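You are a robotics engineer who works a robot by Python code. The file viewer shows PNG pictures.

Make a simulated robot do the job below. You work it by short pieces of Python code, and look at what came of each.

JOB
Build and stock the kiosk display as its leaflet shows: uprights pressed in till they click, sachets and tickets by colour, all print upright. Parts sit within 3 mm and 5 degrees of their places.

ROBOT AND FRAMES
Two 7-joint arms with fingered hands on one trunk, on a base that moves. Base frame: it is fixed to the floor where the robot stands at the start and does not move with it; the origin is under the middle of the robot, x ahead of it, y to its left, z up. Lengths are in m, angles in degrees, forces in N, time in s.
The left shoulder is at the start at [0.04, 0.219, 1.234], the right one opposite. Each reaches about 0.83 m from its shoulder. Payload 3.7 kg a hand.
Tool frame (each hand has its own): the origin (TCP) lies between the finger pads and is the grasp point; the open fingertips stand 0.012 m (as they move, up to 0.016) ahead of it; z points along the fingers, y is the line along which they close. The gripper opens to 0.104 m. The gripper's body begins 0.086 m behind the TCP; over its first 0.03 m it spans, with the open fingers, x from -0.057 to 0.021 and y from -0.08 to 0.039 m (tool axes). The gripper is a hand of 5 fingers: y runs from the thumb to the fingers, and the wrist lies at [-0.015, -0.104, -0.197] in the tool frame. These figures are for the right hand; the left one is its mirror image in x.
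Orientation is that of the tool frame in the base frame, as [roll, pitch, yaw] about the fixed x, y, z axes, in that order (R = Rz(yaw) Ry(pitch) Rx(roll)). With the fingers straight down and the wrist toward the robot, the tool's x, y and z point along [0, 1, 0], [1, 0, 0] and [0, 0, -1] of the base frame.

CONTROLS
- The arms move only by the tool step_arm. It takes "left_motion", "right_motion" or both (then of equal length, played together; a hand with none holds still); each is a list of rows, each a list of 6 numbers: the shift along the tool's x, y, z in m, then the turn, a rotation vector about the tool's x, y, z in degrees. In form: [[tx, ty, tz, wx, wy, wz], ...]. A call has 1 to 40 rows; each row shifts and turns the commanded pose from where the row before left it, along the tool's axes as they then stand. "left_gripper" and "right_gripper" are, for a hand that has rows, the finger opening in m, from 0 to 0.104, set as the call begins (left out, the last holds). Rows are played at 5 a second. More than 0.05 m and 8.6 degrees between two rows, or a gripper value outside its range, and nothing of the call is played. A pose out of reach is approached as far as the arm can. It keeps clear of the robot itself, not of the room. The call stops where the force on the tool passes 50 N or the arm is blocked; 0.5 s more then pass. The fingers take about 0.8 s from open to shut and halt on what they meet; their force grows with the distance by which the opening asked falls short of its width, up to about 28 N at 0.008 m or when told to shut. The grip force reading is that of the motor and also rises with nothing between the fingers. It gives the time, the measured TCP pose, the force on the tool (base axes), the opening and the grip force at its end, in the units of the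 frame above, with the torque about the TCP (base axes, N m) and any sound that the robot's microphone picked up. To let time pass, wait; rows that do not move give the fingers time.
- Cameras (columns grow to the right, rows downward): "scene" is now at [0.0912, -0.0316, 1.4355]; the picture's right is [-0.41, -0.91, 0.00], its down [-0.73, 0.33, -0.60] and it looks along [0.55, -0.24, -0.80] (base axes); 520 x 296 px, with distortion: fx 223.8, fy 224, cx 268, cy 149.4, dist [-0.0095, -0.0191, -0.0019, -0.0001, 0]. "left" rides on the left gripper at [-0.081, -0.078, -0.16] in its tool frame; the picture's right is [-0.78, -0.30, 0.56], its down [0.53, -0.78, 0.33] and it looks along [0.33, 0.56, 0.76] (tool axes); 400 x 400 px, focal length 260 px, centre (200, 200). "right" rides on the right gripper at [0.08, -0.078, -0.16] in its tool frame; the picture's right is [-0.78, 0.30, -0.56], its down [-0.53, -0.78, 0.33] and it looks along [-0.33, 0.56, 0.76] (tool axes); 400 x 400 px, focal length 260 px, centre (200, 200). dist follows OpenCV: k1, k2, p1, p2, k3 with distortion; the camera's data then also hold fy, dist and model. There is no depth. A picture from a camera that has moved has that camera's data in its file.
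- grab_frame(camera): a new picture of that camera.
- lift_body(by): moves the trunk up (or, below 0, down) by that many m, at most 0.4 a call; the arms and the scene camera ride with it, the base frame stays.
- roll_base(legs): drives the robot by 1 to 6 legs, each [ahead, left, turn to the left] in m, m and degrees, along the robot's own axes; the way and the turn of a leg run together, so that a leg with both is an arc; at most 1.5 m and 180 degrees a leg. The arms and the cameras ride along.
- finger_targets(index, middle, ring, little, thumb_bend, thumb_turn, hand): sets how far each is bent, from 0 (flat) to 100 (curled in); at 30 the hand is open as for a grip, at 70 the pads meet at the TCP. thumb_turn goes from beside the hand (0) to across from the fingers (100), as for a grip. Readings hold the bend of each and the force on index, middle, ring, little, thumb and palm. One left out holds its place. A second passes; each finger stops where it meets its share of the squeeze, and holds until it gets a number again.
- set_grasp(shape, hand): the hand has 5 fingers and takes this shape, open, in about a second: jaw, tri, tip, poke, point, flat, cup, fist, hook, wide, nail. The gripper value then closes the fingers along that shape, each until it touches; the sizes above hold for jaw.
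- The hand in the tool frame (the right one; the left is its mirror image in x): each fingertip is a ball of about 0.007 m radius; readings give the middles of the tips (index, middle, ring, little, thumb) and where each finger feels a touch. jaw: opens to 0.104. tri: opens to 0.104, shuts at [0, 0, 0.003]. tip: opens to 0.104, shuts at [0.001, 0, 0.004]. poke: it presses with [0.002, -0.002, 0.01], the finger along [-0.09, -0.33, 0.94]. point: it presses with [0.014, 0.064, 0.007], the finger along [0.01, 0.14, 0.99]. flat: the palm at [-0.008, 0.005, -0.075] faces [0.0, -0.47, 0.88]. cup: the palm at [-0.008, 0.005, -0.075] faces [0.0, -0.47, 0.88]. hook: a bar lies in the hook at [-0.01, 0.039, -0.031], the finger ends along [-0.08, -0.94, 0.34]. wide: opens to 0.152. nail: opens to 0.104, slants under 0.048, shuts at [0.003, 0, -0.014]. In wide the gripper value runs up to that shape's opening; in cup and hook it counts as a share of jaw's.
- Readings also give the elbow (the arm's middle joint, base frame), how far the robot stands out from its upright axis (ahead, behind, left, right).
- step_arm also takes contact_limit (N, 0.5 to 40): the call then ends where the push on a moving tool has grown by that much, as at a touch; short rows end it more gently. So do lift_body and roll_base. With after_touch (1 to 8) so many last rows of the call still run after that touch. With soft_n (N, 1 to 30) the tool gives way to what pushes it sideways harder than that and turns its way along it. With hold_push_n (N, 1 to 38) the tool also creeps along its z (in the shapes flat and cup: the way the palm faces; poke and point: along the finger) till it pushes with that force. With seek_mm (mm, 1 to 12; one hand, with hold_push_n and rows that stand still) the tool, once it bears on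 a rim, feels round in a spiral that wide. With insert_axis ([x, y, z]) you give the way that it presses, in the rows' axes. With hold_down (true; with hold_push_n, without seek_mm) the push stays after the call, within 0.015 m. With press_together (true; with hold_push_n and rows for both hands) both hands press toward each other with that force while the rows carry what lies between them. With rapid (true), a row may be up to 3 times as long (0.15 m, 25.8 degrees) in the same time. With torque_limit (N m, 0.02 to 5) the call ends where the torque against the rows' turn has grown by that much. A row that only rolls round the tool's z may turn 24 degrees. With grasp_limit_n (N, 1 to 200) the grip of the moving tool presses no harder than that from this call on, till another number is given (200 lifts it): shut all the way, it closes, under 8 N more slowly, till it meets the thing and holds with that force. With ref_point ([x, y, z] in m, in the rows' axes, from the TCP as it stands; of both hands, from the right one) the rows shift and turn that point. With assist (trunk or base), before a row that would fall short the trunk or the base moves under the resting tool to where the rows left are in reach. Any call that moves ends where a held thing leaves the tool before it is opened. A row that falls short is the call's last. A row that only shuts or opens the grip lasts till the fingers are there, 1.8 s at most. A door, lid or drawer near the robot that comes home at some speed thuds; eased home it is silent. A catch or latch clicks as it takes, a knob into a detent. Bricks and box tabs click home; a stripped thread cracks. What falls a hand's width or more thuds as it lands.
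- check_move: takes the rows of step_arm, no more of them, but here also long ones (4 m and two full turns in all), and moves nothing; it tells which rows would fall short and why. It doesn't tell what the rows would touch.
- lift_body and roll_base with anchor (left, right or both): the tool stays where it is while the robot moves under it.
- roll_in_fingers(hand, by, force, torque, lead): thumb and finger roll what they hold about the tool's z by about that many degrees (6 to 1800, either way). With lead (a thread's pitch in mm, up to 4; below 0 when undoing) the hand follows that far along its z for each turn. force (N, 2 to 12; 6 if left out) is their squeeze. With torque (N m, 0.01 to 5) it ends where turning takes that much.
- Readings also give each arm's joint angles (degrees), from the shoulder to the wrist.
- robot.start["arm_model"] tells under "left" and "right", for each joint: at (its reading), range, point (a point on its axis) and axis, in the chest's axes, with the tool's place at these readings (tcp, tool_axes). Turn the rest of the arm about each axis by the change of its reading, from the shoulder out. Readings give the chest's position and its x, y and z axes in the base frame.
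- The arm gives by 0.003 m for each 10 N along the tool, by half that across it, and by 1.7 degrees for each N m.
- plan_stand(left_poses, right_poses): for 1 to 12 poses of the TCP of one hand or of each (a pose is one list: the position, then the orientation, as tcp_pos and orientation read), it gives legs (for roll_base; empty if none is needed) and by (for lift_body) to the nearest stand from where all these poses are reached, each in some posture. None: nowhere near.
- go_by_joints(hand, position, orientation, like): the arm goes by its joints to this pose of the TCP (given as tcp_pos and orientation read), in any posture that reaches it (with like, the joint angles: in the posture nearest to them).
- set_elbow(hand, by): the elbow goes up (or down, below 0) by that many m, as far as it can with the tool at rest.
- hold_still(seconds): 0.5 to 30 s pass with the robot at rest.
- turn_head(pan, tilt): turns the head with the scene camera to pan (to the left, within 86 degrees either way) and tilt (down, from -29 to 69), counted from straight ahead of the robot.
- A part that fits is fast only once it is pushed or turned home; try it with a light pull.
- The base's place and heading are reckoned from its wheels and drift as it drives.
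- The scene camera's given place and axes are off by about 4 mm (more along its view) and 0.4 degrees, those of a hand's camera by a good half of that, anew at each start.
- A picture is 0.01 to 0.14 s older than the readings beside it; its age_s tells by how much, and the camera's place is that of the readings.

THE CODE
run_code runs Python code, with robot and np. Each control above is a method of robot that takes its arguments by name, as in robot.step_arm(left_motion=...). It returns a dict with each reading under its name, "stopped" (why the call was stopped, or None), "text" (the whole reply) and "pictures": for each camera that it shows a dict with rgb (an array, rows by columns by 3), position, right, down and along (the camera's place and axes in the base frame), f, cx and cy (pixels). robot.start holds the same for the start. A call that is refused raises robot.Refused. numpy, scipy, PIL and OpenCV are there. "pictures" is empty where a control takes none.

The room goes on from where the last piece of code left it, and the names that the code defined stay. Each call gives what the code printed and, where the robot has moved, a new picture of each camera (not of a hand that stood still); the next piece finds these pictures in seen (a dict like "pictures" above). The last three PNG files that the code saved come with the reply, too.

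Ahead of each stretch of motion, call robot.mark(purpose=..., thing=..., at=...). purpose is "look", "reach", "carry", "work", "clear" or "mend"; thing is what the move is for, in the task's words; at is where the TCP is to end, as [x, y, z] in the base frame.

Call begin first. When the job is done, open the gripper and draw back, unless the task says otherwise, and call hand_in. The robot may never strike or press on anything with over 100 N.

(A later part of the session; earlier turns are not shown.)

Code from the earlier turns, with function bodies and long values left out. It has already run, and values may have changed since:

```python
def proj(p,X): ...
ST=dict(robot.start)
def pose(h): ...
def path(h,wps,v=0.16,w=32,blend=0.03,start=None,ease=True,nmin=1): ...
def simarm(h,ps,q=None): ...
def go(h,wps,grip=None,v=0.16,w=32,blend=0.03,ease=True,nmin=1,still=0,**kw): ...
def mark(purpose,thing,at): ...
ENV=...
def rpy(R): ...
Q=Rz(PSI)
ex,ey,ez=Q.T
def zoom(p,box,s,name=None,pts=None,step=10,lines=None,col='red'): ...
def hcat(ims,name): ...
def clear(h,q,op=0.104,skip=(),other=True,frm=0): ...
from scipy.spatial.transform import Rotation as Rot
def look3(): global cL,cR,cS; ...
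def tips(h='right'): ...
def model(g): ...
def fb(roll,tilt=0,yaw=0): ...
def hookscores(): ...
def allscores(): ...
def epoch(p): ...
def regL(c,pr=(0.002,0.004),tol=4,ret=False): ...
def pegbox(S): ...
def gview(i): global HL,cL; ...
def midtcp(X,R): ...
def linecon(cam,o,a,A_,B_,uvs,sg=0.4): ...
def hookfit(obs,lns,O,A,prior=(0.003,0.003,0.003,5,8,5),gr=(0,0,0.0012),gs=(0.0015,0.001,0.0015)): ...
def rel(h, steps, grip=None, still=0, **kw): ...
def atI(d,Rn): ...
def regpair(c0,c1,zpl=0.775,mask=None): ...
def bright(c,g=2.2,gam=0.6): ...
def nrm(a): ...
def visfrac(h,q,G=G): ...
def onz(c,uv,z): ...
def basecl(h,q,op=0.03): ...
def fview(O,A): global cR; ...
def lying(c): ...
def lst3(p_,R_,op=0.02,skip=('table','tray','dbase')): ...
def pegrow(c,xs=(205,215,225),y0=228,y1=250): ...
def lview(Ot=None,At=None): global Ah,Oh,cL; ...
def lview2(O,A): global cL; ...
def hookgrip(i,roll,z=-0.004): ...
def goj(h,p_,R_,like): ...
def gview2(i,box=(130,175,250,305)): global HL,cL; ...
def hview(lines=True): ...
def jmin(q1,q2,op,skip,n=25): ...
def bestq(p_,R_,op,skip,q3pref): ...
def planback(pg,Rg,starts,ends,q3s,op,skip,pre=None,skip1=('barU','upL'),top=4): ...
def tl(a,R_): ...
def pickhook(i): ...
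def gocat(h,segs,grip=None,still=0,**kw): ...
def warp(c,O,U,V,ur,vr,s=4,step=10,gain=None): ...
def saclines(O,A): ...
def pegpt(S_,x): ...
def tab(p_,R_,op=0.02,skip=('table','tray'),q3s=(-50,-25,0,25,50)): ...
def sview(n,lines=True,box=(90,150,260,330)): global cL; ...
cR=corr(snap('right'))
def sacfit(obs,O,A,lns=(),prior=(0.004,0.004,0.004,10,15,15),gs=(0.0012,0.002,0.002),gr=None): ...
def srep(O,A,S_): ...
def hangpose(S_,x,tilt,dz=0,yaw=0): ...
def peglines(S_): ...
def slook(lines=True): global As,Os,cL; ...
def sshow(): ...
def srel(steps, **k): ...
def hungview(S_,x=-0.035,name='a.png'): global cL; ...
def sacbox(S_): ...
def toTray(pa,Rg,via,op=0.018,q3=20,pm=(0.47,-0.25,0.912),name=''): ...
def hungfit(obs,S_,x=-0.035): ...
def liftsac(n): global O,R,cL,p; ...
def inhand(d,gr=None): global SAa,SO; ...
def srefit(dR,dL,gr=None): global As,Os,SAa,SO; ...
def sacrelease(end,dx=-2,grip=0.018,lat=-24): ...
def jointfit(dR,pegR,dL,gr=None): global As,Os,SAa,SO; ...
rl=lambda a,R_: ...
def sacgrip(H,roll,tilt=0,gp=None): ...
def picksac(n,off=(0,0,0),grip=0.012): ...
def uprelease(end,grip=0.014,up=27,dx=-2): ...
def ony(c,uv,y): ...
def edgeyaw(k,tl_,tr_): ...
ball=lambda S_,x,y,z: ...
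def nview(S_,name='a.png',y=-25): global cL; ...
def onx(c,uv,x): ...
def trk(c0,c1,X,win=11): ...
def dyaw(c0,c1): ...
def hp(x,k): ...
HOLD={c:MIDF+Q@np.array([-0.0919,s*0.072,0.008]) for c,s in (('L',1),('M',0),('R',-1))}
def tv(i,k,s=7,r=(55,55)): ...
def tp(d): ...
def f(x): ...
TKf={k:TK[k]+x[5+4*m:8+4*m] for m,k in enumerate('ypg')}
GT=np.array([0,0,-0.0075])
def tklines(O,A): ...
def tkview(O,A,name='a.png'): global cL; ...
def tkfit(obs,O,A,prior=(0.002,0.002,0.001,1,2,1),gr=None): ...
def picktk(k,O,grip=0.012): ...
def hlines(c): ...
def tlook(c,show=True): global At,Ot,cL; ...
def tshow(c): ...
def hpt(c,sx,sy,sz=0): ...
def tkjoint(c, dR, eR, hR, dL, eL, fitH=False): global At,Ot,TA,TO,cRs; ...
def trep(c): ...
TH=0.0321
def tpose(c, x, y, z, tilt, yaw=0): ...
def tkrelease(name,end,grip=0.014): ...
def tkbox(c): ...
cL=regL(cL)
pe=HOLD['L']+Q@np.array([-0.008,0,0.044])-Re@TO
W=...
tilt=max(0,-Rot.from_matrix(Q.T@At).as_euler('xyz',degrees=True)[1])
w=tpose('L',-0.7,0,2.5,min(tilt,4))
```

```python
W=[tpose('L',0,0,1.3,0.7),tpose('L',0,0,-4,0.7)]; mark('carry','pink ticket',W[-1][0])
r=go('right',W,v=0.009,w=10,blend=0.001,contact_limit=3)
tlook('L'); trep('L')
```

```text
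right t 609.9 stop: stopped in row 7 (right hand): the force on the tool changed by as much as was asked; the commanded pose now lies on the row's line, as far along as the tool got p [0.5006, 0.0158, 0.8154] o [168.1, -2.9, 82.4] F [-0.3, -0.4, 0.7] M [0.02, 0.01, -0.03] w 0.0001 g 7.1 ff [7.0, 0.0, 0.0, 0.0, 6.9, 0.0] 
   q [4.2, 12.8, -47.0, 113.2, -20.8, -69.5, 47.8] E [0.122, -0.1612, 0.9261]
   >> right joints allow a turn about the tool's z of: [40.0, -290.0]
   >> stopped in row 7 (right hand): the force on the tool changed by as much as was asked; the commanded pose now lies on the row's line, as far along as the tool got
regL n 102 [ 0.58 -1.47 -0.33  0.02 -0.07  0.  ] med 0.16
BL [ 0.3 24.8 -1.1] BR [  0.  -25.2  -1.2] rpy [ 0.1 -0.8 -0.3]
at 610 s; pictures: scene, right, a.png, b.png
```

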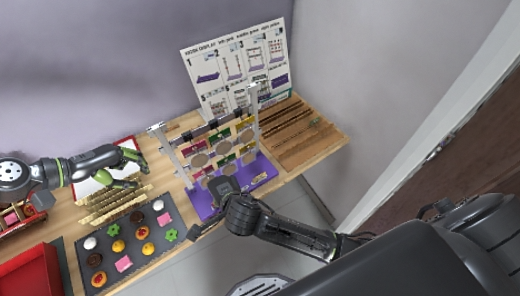

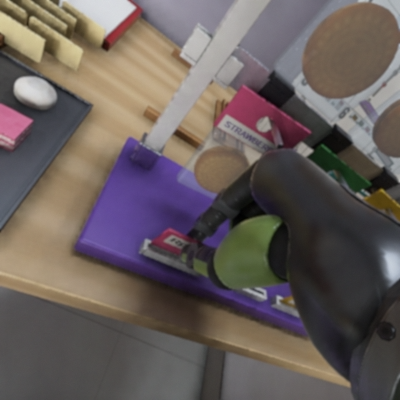

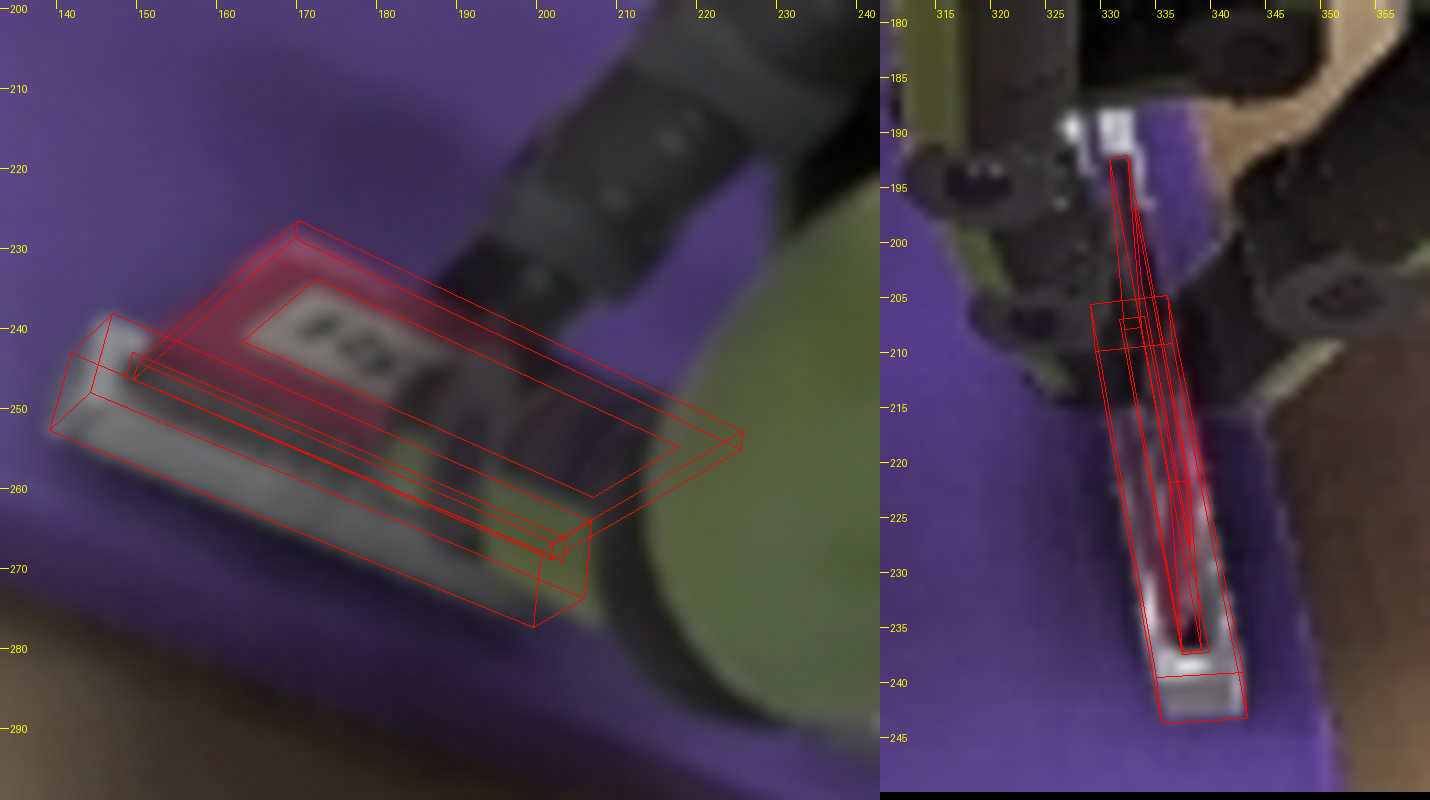

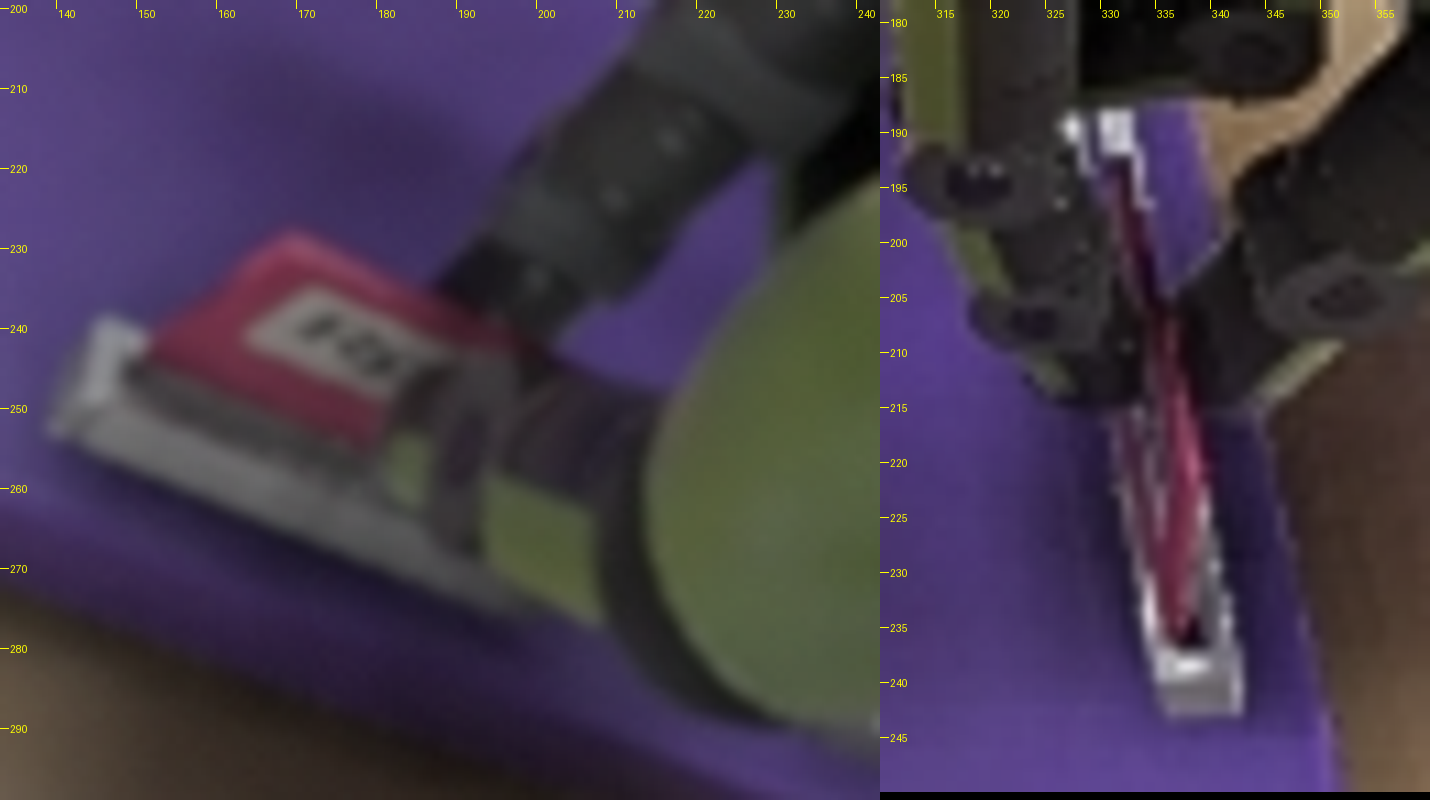

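```python
tkjoint('L',{'TL':(169.3,228.3),'lTL':(172,235),'lBL':(162.7,241.3),'fBL':(150,243)},[('TL','TR',(190,238.5)),('fBL','fBR',(179,255.3))],{('L',1,1):(146.3,238),('L',-1,1):(143.7,248),('L',-1,1,1):(138.7,253)},{'TL':(338,220.5),'TR':(331.7,193),'BL':(336.5,235.7)},[])
print((tips()[[0,4]]-pose('right')[0])@pose('right')[1]*1e3, ST['right_touch'])
zoom(cL,(325,185,350,245),18,'a.png',step=5,lines=tklines(Ot,At)+hlines('L'))
```

```text
[ 0.5  1.6  0.2 -0.7  0.6 -1.9 -0.6  0.7  1.   1.6  0.2 -1.6 -0.5  3.   0.2 -0.4 -0.   0.4 -0.3  0.2 -0.4 -0.4 -1.   0.3 -0. ] cam shift [ 0.2 -0.5  0.1] dH 0.0
BL [ 2.8 25.2 -0.3] BR [  3.8 -24.8  -1.1] rpy [ 0.9 -7.7  1.1]
[[ 2.4  5.8  4.1]
 [-0.  -6.   3.1]] [[0.0012, 0.0024, 0.0029], None, None, None, [0.0007, -0.0009, 0.0039]]
at 610 s; pictures: a.png
```

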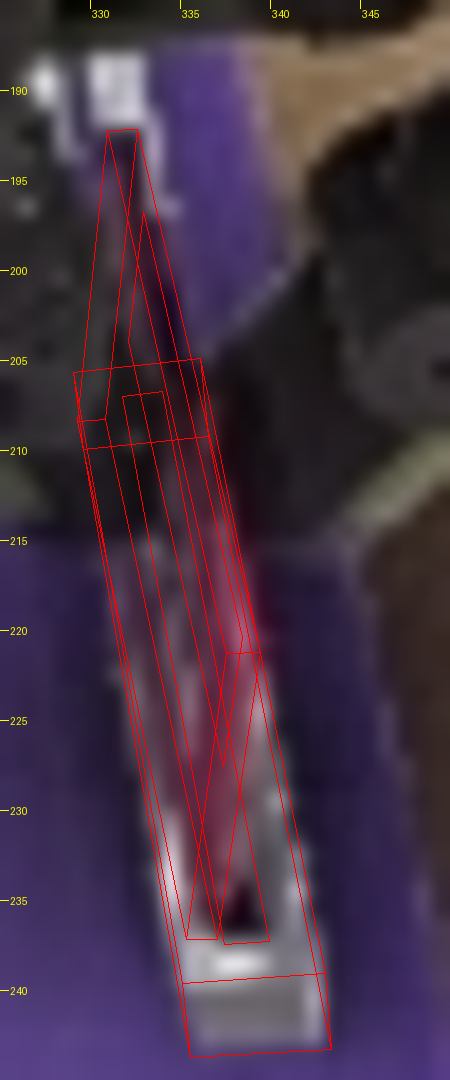

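```python
W=[tpose('L',3.0,0.2,1.6,7.5,1),tpose('L',0,0,2.0,5.7)]; mark('mend','pink ticket',W[-1][0])
r=go('right',W,v=0.01,w=8,blend=0.001)
tlook('L'); trep('L')
```

```text
right t 611.5 stop: None p [0.4983, 0.0166, 0.8177] o [169.9, -1.9, 81.1] F [-0.1, -0.2, 0.0] M [0.0, -0.03, 0.01] w 0.0001 g 7.6 ff [6.7, 0.0, 0.0, 0.1, 6.8, 0.0] 
   q [7.3, 13.4, -49.9, 113.2, -19.8, -74.4, 50.4] E [0.1404, -0.1703, 0.925]
   >> right joints allow a turn about the tool's z of: [40.0, -270.0]
regL n 103 [ 0.45 -1.61 -0.09  0.03 -0.05  0.02] med 0.12
BL [ 0.1 25.4  1.4] BR [  0.  -24.6   1.4] rpy [ 0.1 -5.8 -0. ]
at 611 s; pictures: scene, a.png, b.png
```

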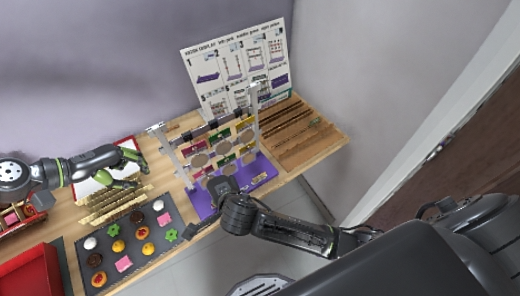

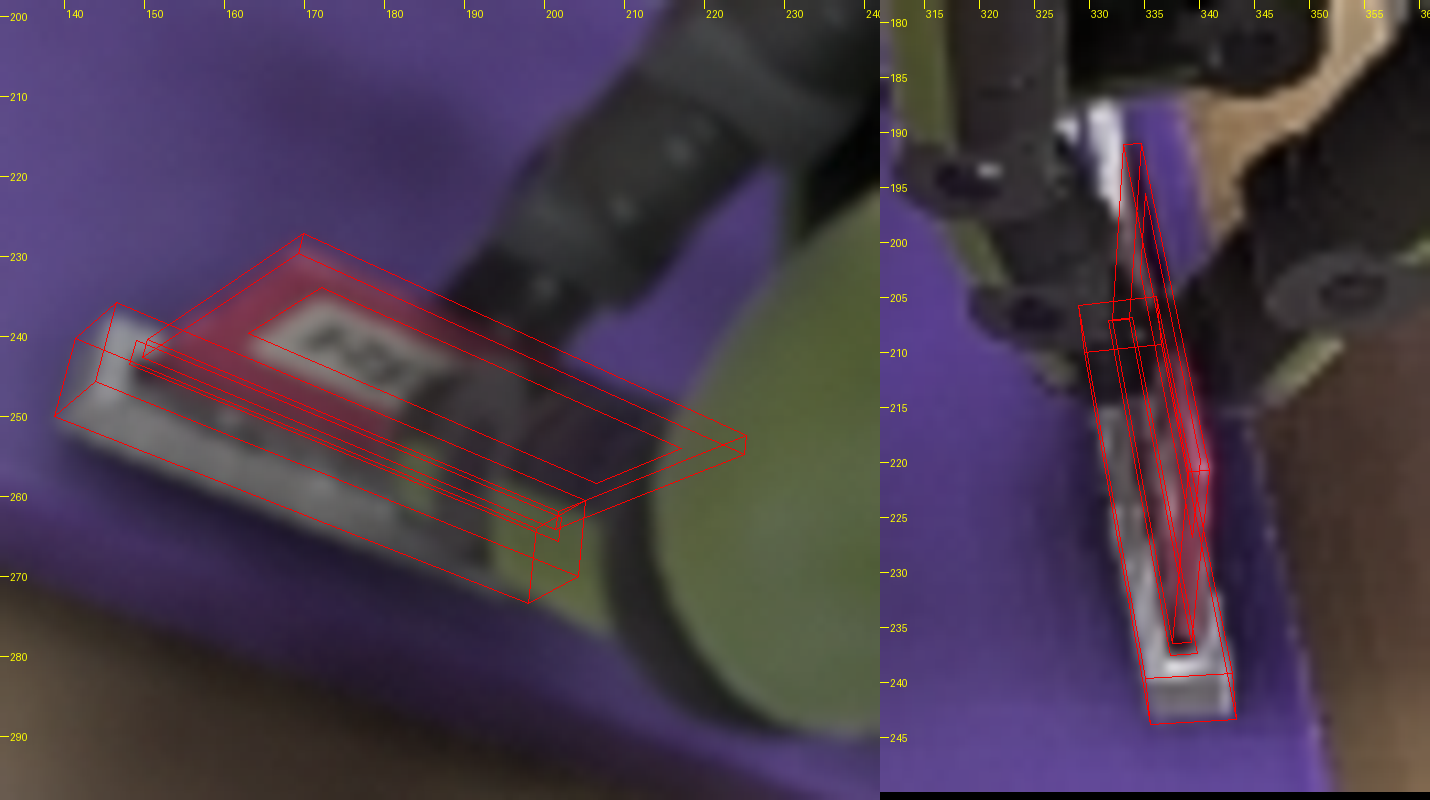

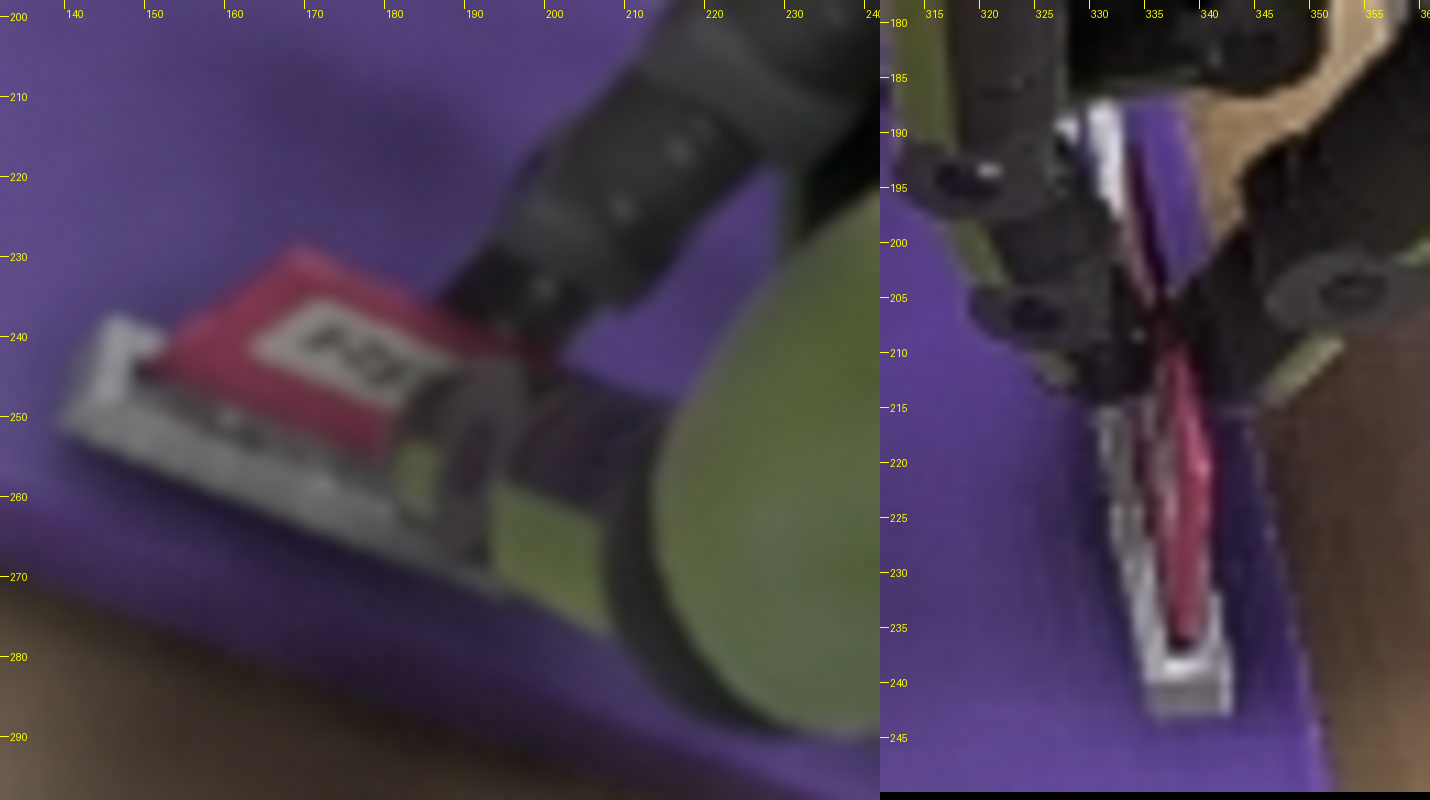

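```python
mark('carry','pink ticket',pose('right')[0]-[0,0,0.006])
r=rel('right',[[0.3,-0.2,-2.5],[0.8,-0.2,-5.8]],v=0.007,blend=0.001,contact_limit=3)
tlook('L'); trep('L')
```

```text
right t 613.0 stop: None p [0.4996, 0.0157, 0.8136] o [169.9, -1.9, 81.1] F [-1.0, -0.1, -0.4] M [-0.01, 0.02, -0.02] w 0.0001 g 7.2 ff [6.7, 0.1, 0.0, 0.1, 6.9, 0.0] 
   q [7.2, 13.5, -49.8, 112.3, -19.9, -73.5, 50.7] E [0.1404, -0.1703, 0.925]
   >> right joints allow a turn about the tool's z of: [40.0, -270.0]
regL n 103 [ 0.49 -1.49 -0.19  0.02 -0.05  0.  ] med 0.11
BL [ 1.4 24.5 -2.7] BR [  1.4 -25.5  -2.7] rpy [ 0.1 -5.8 -0. ]
at 613 s; pictures: scene, right, a.png, b.png
```

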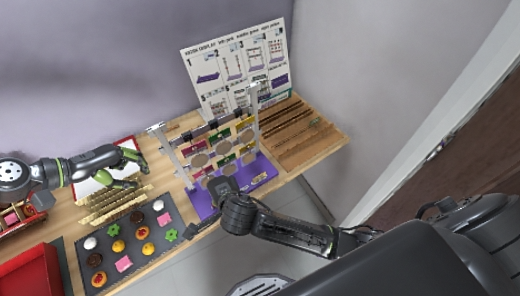

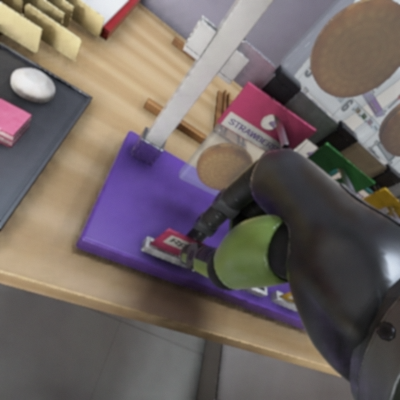

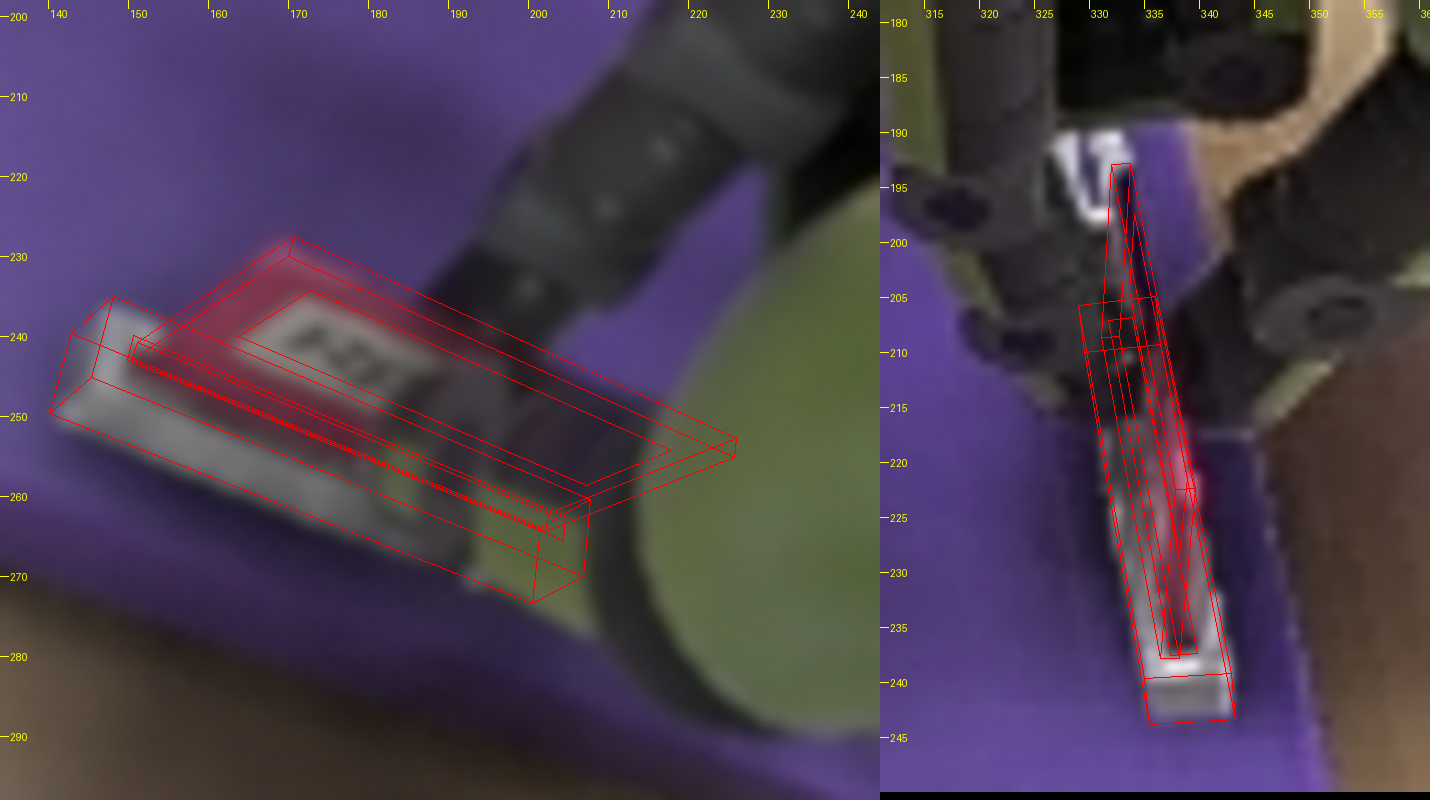

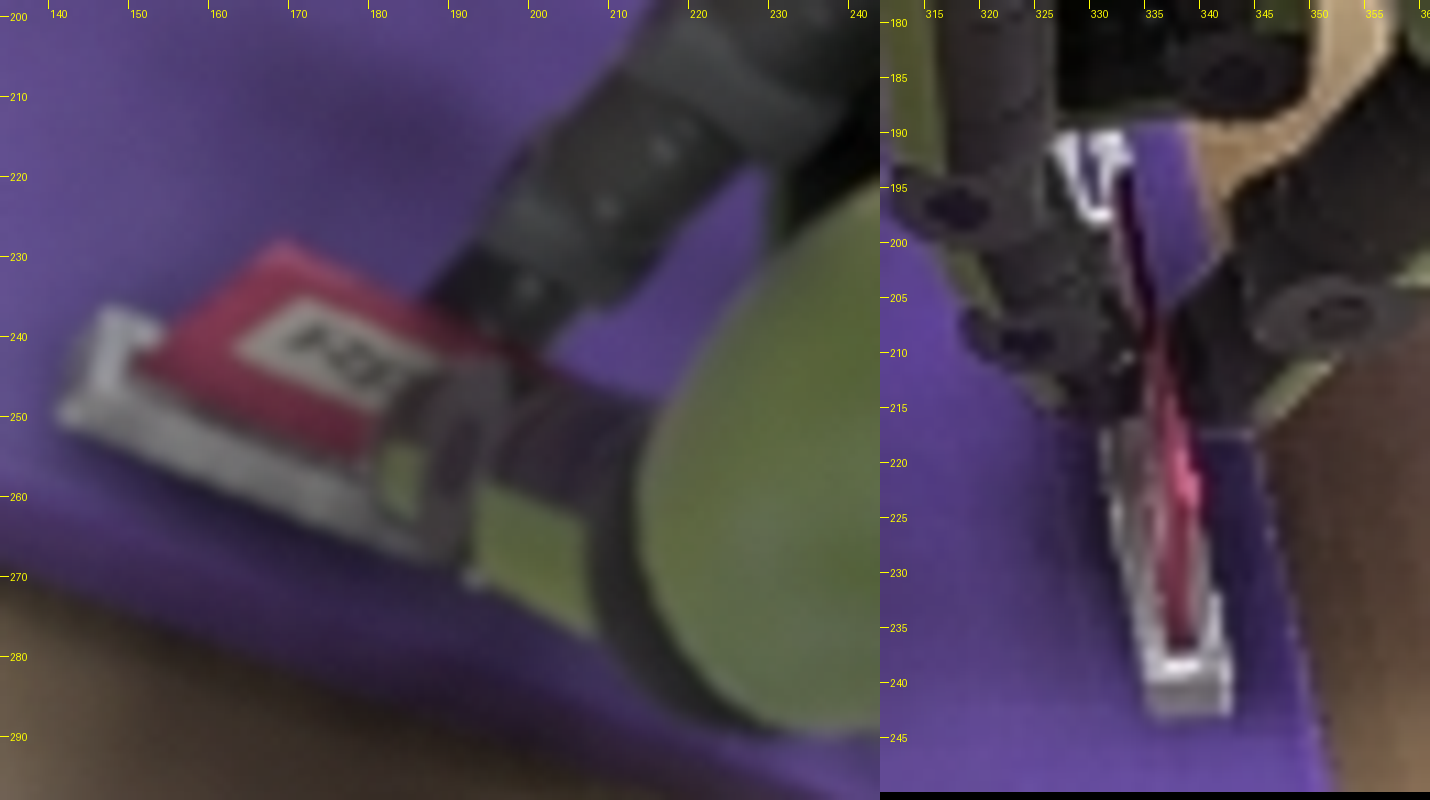

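```python
mark('carry','pink ticket',pose('right')[0]-[0,0,0.007])
r=rel('right',[[0.4,0.2,-7.0]],v=0.008,contact_limit=3.5)
tlook('L'); trep('L')
```

```text
right t 615.2 stop: None p [0.5001, 0.0145, 0.8056] o [169.9, -2.0, 81.2] F [-0.6, 0.3, 2.5] M [0.02, -0.03, 0.0] w 0.0001 g 7.4 ff [7.6, 0.0, 0.0, 0.1, 7.7, 0.1] 
   q [6.7, 13.7, -49.8, 111.3, -20.3, -72.0, 51.2] E [0.137, -0.1676, 0.9283]
   >> right joints allow a turn about the tool's z of: [40.0, -270.0]
regL n 103 [ 0.5  -1.52 -0.16  0.03 -0.05  0.01] med 0.12
BL [  1.9  23.4 -10.6] BR [  2.  -26.6 -10.8] rpy [ 0.2 -5.8  0. ]
at 615 s; pictures: scene, right, a.png, b.png
```

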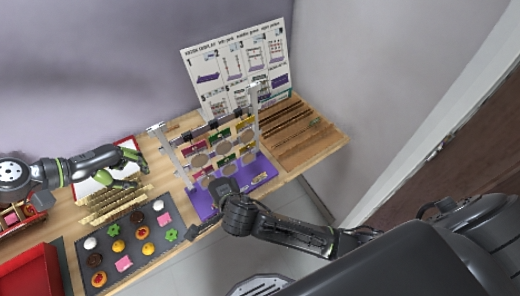

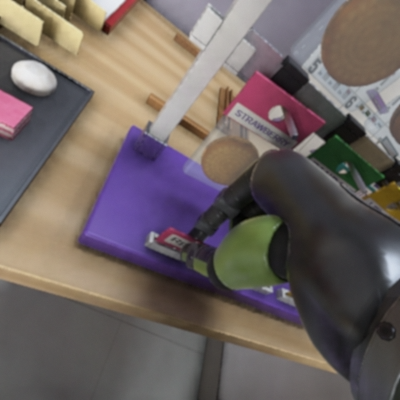

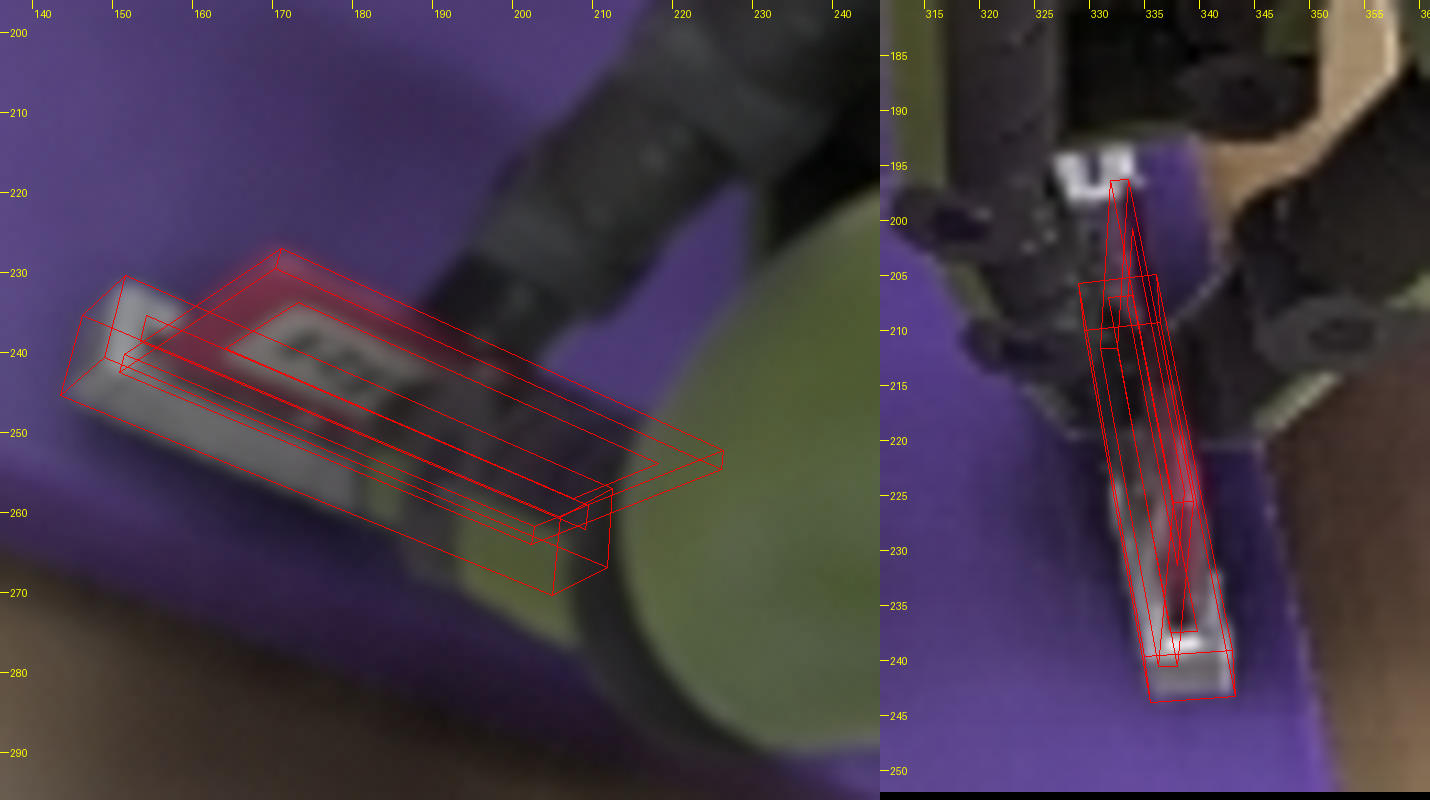

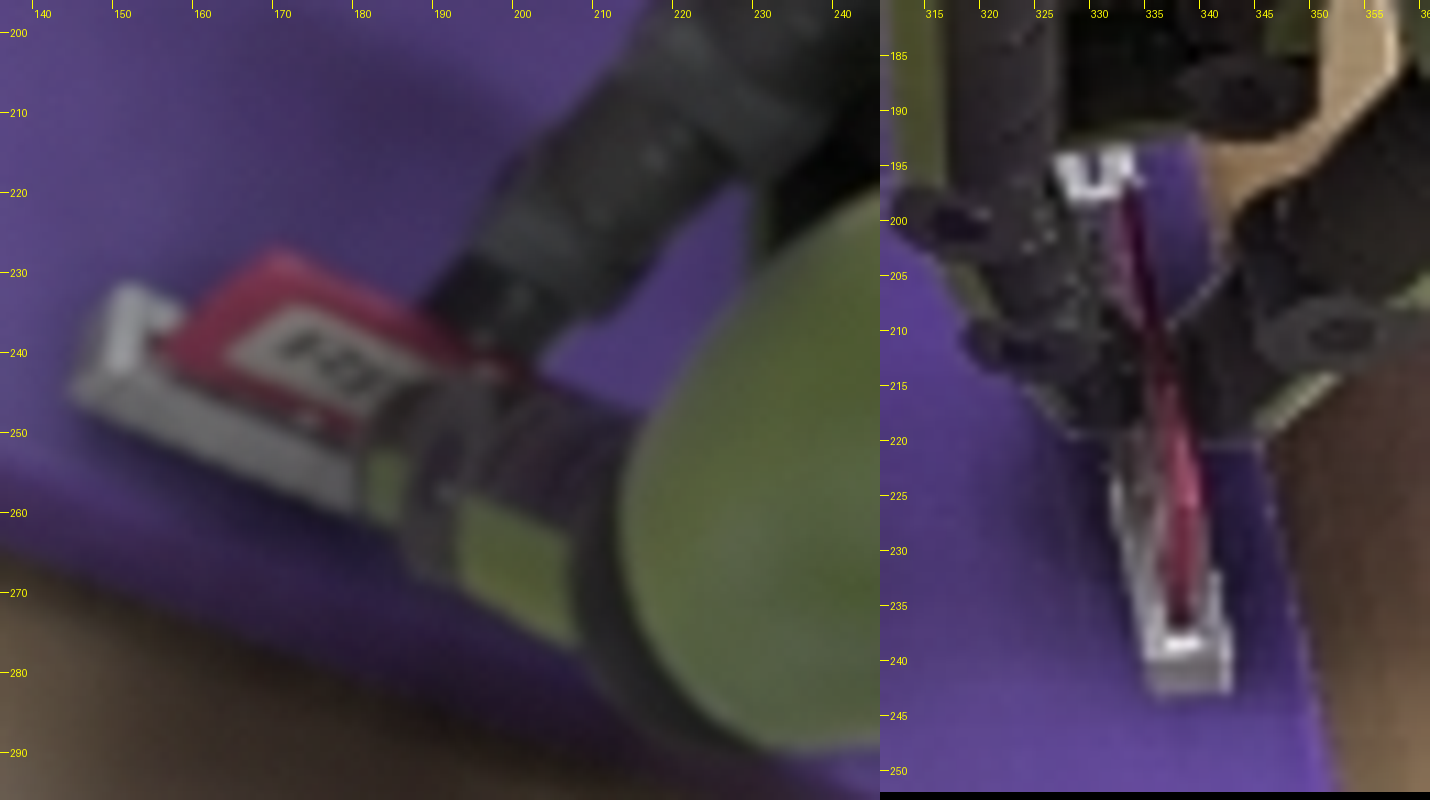

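```python
Op=HOLD['L']+[0,0,TH-0.0098]; print(proj(cL,Op+ey*0.025),proj(cL,Op-ey*0.025))
T=tips(); mark('carry','pink ticket',pose('right')[0]+ex*0.002)
r=rel('right',[[1.7,0.6,0.4,0,-2,0]],piv=(T[0]+T[4])/2,v=0.005,w=5)
look3(); cL=regL(cL); u=proj(cR,Op).round().astype(int); v=proj(cL,Op).round().astype(int); L=tklines(Op,Q)
hcat([zoom(cL,(v[0]-22,v[1]-30,v[0]+22,v[1]+42),11,step=5,lines=L_) for L_ in (L,None)]+[zoom(cL,(280,130,350,230),8,step=10)],'b.png')
```

```text
[337.5013 226.3423] [331.8127 196.8141]
right t 616.0 stop: None p [0.5015, 0.0161, 0.8071] o [168.2, -2.1, 81.2] F [-1.4, -1.3, 1.9] M [-0.02, 0.03, 0.01] w 0.0001 g 8.1 ff [7.1, 0.0, 0.1, 0.0, 8.0, 0.1] 
   q [6.2, 13.8, -50.2, 111.0, -22.2, -70.4, 52.3] E [0.1326, -0.1692, 0.9241]
   >> right joints allow a turn about the tool's z of: [40.0, -280.0]
regL n 101 [ 0.5  -1.5  -0.1   0.02 -0.05 -0.01] med 0.14
at 616 s; pictures: scene, b.png
```

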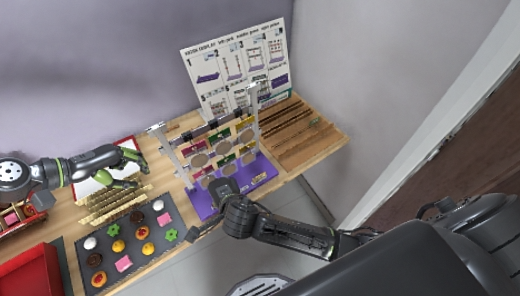

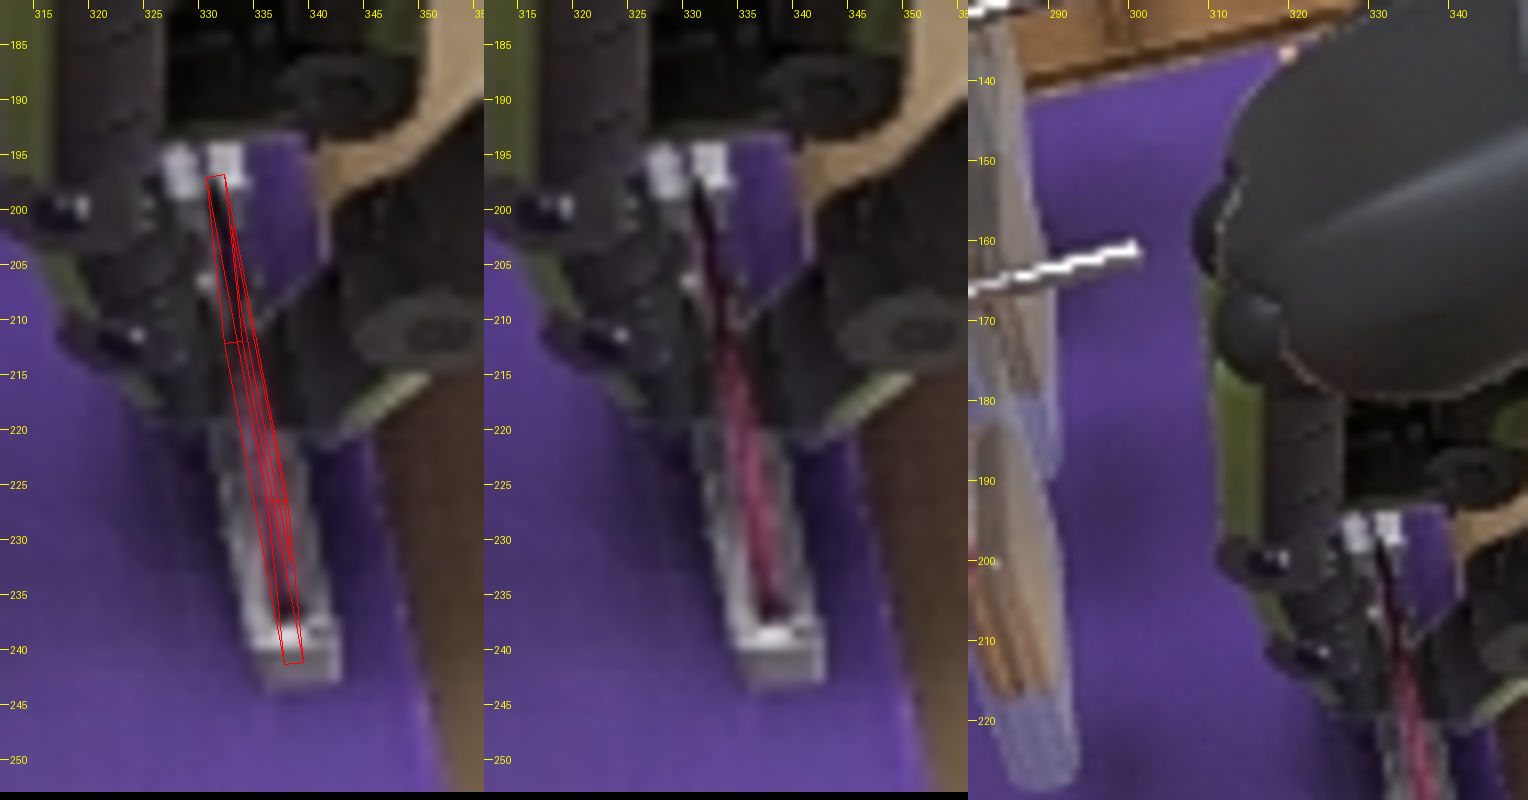

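```python
ENV['tkL']=tkbox('L')
for ro in (-6,-10,-14):
    Rg=fb(ro,11,-4); print(ro); tab(midtcp(TKf['g']+GT,Rg),Rg,skip=('table','tray'),q3s=(25,37,50))
Rg=fb(-10,11,-4); pa=midtcp(TKf['g']+GT+[0,0,0.04],Rg)
p,R=pose('right')
for e in ([0.47,-0.02,0.86],[0.46,-0.03,0.875],[0.45,-0.02,0.87]):
    end=(np.array(e),R); o=simarm('right',path('right',[(p+[0,0,0.02],R),end])); q1=o[-1][0]
    for q3 in (35,45):
        q2=bestq(pa,Rg,0.014,(),q3); print(e,q1.round(),q2.round(),jmin(q1,q2,0.014,('table',)))
```

```text
-6
     [ 28  19  25  59  34 -52 -50] 41 (0.017, 'post:26') 0.18
     [ 33  11  41  59  23 -57 -61] 33 (0.043, 'post:27') 0.16
     [ 36   7  49  59  17 -59 -66] 30 (0.052, 'post:27') 0.16
-10
     [ 26  17  25  62  30 -51 -50] 39 (0.027, 'post:26') 0.17
     [ 29  13  33  62  25 -53 -56] 35 (0.039, 'post:27') 0.16
     [ 35   5  49  62  15 -57 -68] 28 (0.058, 'post:27') 0.15
-14
     [ 25  15  25  64  26 -49 -50] 38 (0.035, 'post:27') 0.16
     [ 28  11  33  64  21 -51 -57] 33 (0.045, 'post:27') 0.15
     [ 35   3  50  64  13 -54 -70] 26 (0.065, 'post:27') 0.14
[0.47, -0.02, 0.86] [  4.  21. -47. 126. -17. -78.  48.] [ 30.  12.  34.  69.  22. -60. -53.] ((-0.029, 'sacR1:15', np.float64(0.25)), 0.053)
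[0.47, -0.02, 0.86] [  4.  21. -47. 126. -17. -78.  48.] [ 35.   5.  46.  69.  14. -63. -62.] ((-0.027, 'sacR1:15', np.float64(0.21)), 0.053)
[0.46, -0.03, 0.875] [  4.  22. -45. 130. -15. -81.  47.] [ 30.  12.  34.  69.  22. -60. -53.] ((-0.022, 'sacR1:15', np.float64(0.25)), 0.056)
[0.46, -0.03, 0.875] [  4.  22. -45. 130. -15. -81.  47.] [ 35.   5.  46.  69.  14. -63. -62.] ((-0.024, 'sacR1:15', np.float64(0.25)), 0.056)
[0.45, -0.02, 0.87] [  2.  22. -47. 131. -18. -81.  48.] [ 30.  12.  34.  69.  22. -60. -53.] ((-0.027, 'sacR1:15', np.float64(0.29)), 0.043)
[0.45, -0.02, 0.87] [  2.  22. -47. 131. -18. -81.  48.] [ 35.   5.  46.  69.  14. -63. -62.] ((-0.026, 'sacR1:15', np.float64(0.25)), 0.043)
at 616 s; pictures: none, as the robot has not moved
```

```python
res=[]
for e in ([0.465,-0.03,0.855],[0.46,-0.06,0.86],[0.455,-0.08,0.85]):
  for tl_ in (0,-5):
    end=(np.array(e),tl(tl_,R)); o=simarm('right',path('right',[(p+[0,0,0.02],R),end])); q1=o[-1][0]; c1=clear('right',q1,0.014,('table',))
    for pm in ([0.44,-0.24,0.87],[0.45,-0.28,0.86],[0.47,-0.32,0.86]):
        for q3 in (25,35):
            Rm=fb(-3,11,-4); q2=bestq(np.array(pm),Rm,0.014,(),q3); c,tc=jmin(q1,q2,0.014,('table',),n=15)
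            o2=simarm('right',path('right',[(pa,Rg)],start=(np.array(pm),Rm)),q2); c3=min(clear('right',o_[0],0.014,('table','tray')) for o_ in o2)
            res.append((min(c[0],tc,c3[0]),e,tl_,pm,q3,c1,c,tc,c3,q2))
res.sort(key=lambda x:-x[0])
for r_ in res[:8]: print(r_[:-1],r_[-1].round())
```

```text
(0.0, [0.455, -0.08, 0.85], 0, [0.45, -0.28, 0.86], 25, (0.043, 'pegM0:1'), (0.0, 'pegR0:1', np.float64(0.29)), 0.061, (0.018, 'post:26')) [ -5.   3.  24. 120.  25. -73. -28.]
(0.0, [0.455, -0.08, 0.85], 0, [0.47, -0.32, 0.86], 25, (0.043, 'pegM0:1'), (0.0, 'pegR0:1', np.float64(0.21)), 0.085, (0.017, 'post:27')) [  1.   7.  26. 112.  28. -73. -29.]
(-0.001, [0.455, -0.08, 0.85], -5, [0.45, -0.28, 0.86], 25, (0.039, 'pegM0:2'), (-0.001, 'pegR0:1', np.float64(0.29)), 0.061, (0.018, 'post:26')) [ -5.   3.  24. 120.  25. -73. -28.]
(-0.001, [0.455, -0.08, 0.85], -5, [0.47, -0.32, 0.86], 25, (0.039, 'pegM0:2'), (-0.001, 'pegR0:1', np.float64(0.21)), 0.087, (0.017, 'post:27')) [  1.   7.  26. 112.  28. -73. -29.]
(-0.002, [0.455, -0.08, 0.85], 0, [0.47, -0.32, 0.86], 35, (0.043, 'pegM0:1'), (-0.002, 'pegR0:1', np.float64(0.21)), 0.036, (0.025, 'post:21')) [  7.  -3.  35. 112.  23. -78. -41.]
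(-0.004, [0.46, -0.06, 0.86], 0, [0.45, -0.28, 0.86], 25, (0.031, 'pegM0:1'), (-0.004, 'pegR0:1', np.float64(0.36)), 0.061, (0.018, 'post:26')) [ -5.   3.  24. 120.  25. -73. -28.]
(-0.004, [0.46, -0.06, 0.86], 0, [0.47, -0.32, 0.86], 35, (0.031, 'pegM0:1'), (-0.004, 'sacR1:1', np.float64(0.36)), 0.036, (0.025, 'post:21')) [  7.  -3.  35. 112.  23. -78. -41.]
(-0.005, [0.465, -0.03, 0.855], 0, [0.44, -0.24, 0.87], 25, (0.033, 'pegM0:1'), (-0.001, 'pegR0:0', np.float64(0.5)), -0.005, (0.031, 'post:27')) [ -5.  -9.  25. 127.  18. -77. -34.]
at 616 s; pictures: none, as the robot has not moved
```

```python
res=[]
for e in ([0.45,-0.10,0.85],[0.45,-0.13,0.85],[0.46,-0.16,0.85],[0.44,-0.10,0.84],[0.46,-0.19,0.85]):
  for ro in (0,-10,-18):
    end=(np.array(e),fb(ro,11,-4)); o=simarm('right',path('right',[(p+[0,0,0.02],R),(p+[-0.03,-0.02,0.035],R),end])); q1=o[-1][0]; c1=clear('right',q1,0.014,('table',))
    for q3 in (35,45):
        q2=bestq(pa,Rg,0.014,(),q3); c,tc=jmin(q1,q2,0.014,('table',),n=15)
        res.append((min(c[0],tc),e,ro,q3,c1,o[-1][2].round(2),q1.round(),c,tc))
res.sort(key=lambda x:-x[0])
for r_ in res[:12]: print(r_)
```

```text
(0.021, [0.45, -0.13, 0.85], 0, 35, (0.026, 'post:32'), array([ 0.07, -0.3 ,  0.99]), array([ -0.,  42., -36., 129.,  -1., -65.,  48.]), (0.021, 'tray:12', np.float64(1.0)), 0.118)
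(0.021, [0.45, -0.13, 0.85], 0, 45, (0.026, 'post:32'), array([ 0.07, -0.3 ,  0.99]), array([ -0.,  42., -36., 129.,  -1., -65.,  48.]), (0.021, 'tray:12', np.float64(1.0)), 0.118)
(0.021, [0.46, -0.16, 0.85], -10, 35, (0.024, 'post:32'), array([ 0.08, -0.3 ,  0.99]), array([  3.,  42., -38., 127.,  -5., -70.,  43.]), (0.021, 'tray:12', np.float64(1.0)), 0.127)
(0.021, [0.46, -0.16, 0.85], -10, 45, (0.024, 'post:32'), array([ 0.08, -0.3 ,  0.99]), array([  3.,  42., -38., 127.,  -5., -70.,  43.]), (0.021, 'tray:12', np.float64(1.0)), 0.127)
(0.021, [0.46, -0.16, 0.85], -18, 35, (0.029, 'pegR0:2'), array([ 0.1 , -0.29,  0.98]), array([  5.,  38., -42., 127., -12., -77.,  40.]), (0.021, 'sacR1:15', np.float64(0.14)), 0.113)
(0.021, [0.46, -0.16, 0.85], -18, 45, (0.029, 'pegR0:2'), array([ 0.1 , -0.29,  0.98]), array([  5.,  38., -42., 127., -12., -77.,  40.]), (0.021, 'sacR1:15', np.float64(0.14)), 0.113)
(0.017, [0.45, -0.13, 0.85], -10, 35, (0.039, 'pegR0:1'), array([ 0.09, -0.28,  0.98]), array([  3.,  38., -41., 129., -10., -74.,  44.]), (0.017, 'sacR1:2', np.float64(0.14)), 0.099)
(0.017, [0.45, -0.13, 0.85], -10, 45, (0.039, 'pegR0:1'), array([ 0.09, -0.28,  0.98]), array([  3.,  38., -41., 129., -10., -74.,  44.]), (0.017, 'sacR1:15', np.float64(0.14)), 0.099)
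(0.017, [0.44, -0.1, 0.84], 0, 35, (0.041, 'tkR:0'), array([ 0.07, -0.28,  0.98]), array([ -1.,  38., -40., 130.,  -8., -67.,  49.]), (0.017, 'sacR0:1', np.float64(0.14)), 0.089)
(0.016, [0.46, -0.19, 0.85], -18, 35, (0.016, 'post:32'), array([ 0.09, -0.31,  1.  ]), array([  4.,  43., -39., 126.,  -8., -72.,  40.]), (0.016, 'post:32', np.float64(0.0)), 0.133)
(0.016, [0.46, -0.19, 0.85], -18, 45, (0.016, 'post:32'), array([ 0.09, -0.31,  1.  ]), array([  4.,  43., -39., 126.,  -8., -72.,  40.]), (0.016, 'post:32', np.float64(0.0)), 0.133)
(0.014, [0.44, -0.1, 0.84], 0, 45, (0.041, 'tkR:0'), array([ 0.07, -0.28,  0.98]), array([ -1.,  38., -40., 130.,  -8., -67.,  49.]), (0.014, 'sacR1:2', np.float64(0.14)), 0.089)
at 616 s; pictures: none, as the robot has not moved
```

```python
p,R=pose('right'); m=lambda *v: p+Q@np.array(v)/1e3
end=(np.array([0.446,-0.135,0.85]),fb(-7,11,-4)); mark('clear','pink ticket',end[0])
r=gocat('right',[([(m(-1,0,1.5),R)],dict(v=0.005)),([(m(-3,0,20),R),(m(-14,-4,29),R)],dict(v=0.06,blend=0.004,ease=False)),([(m(-40,-35,38),R),end],dict(v=0.15,blend=0.02))],grip=0.014)
look3(); cL=regL(cL); v=proj(cL,Op).round().astype(int); L=tklines(Op,Q)
hcat([zoom(cL,(v[0]-22,v[1]-30,v[0]+22,v[1]+42),11,step=5,lines=L_) for L_ in (L,None)],'b.png')
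q2=bestq(pa,Rg,0.014,(),40); c=jmin(np.array(ST['right_joint angles']),q2,0.014,('table',)); print(c)
if c[0][0]>0.015 and not r['stopped']:
    mark('reach','green ticket',pa); r=goj('right',pa,Rg,q2); tkview(TKf['g'],Q)
```

```text
right t 620.6 stop: None p [0.4472, -0.1366, 0.848] o [168.9, 6.9, 83.6] F [0.2, -0.2, 0.0] M [0.0, -0.02, -0.01] w 0.0164 g 0.1 ff [0.0, 0.1, 0.1, 0.0, 0.1, 0.0] 
   q [0.2, 39.8, -38.3, 129.9, -7.7, -70.6, 45.4] E [0.0739, -0.2919, 0.9837]
   >> right joints allow a turn about the tool's z of: [100.0, -290.0]
regL n 101 [ 0.31 -0.15  0.48 -0.04 -0.01  0.05] med 0.13
((0.021, 'tray:12', np.float64(1.0)), 0.103)
right t 624.0 stop: None p [0.5769, -0.4588, 0.835] o [169.2, 10.1, 83.8] F [-0.6, -0.5, -1.5] M [0.01, 0.02, 0.01] w 0.0164 g 0.0 ff [0.0, 0.0, 0.1, 0.1, 0.1, 0.0] 
   q [31.6, 8.4, 39.1, 70.9, 17.8, -62.6, -56.8] E [0.261, -0.1964, 0.9777]
at 624 s; pictures: scene, right, b.png, a.png
```

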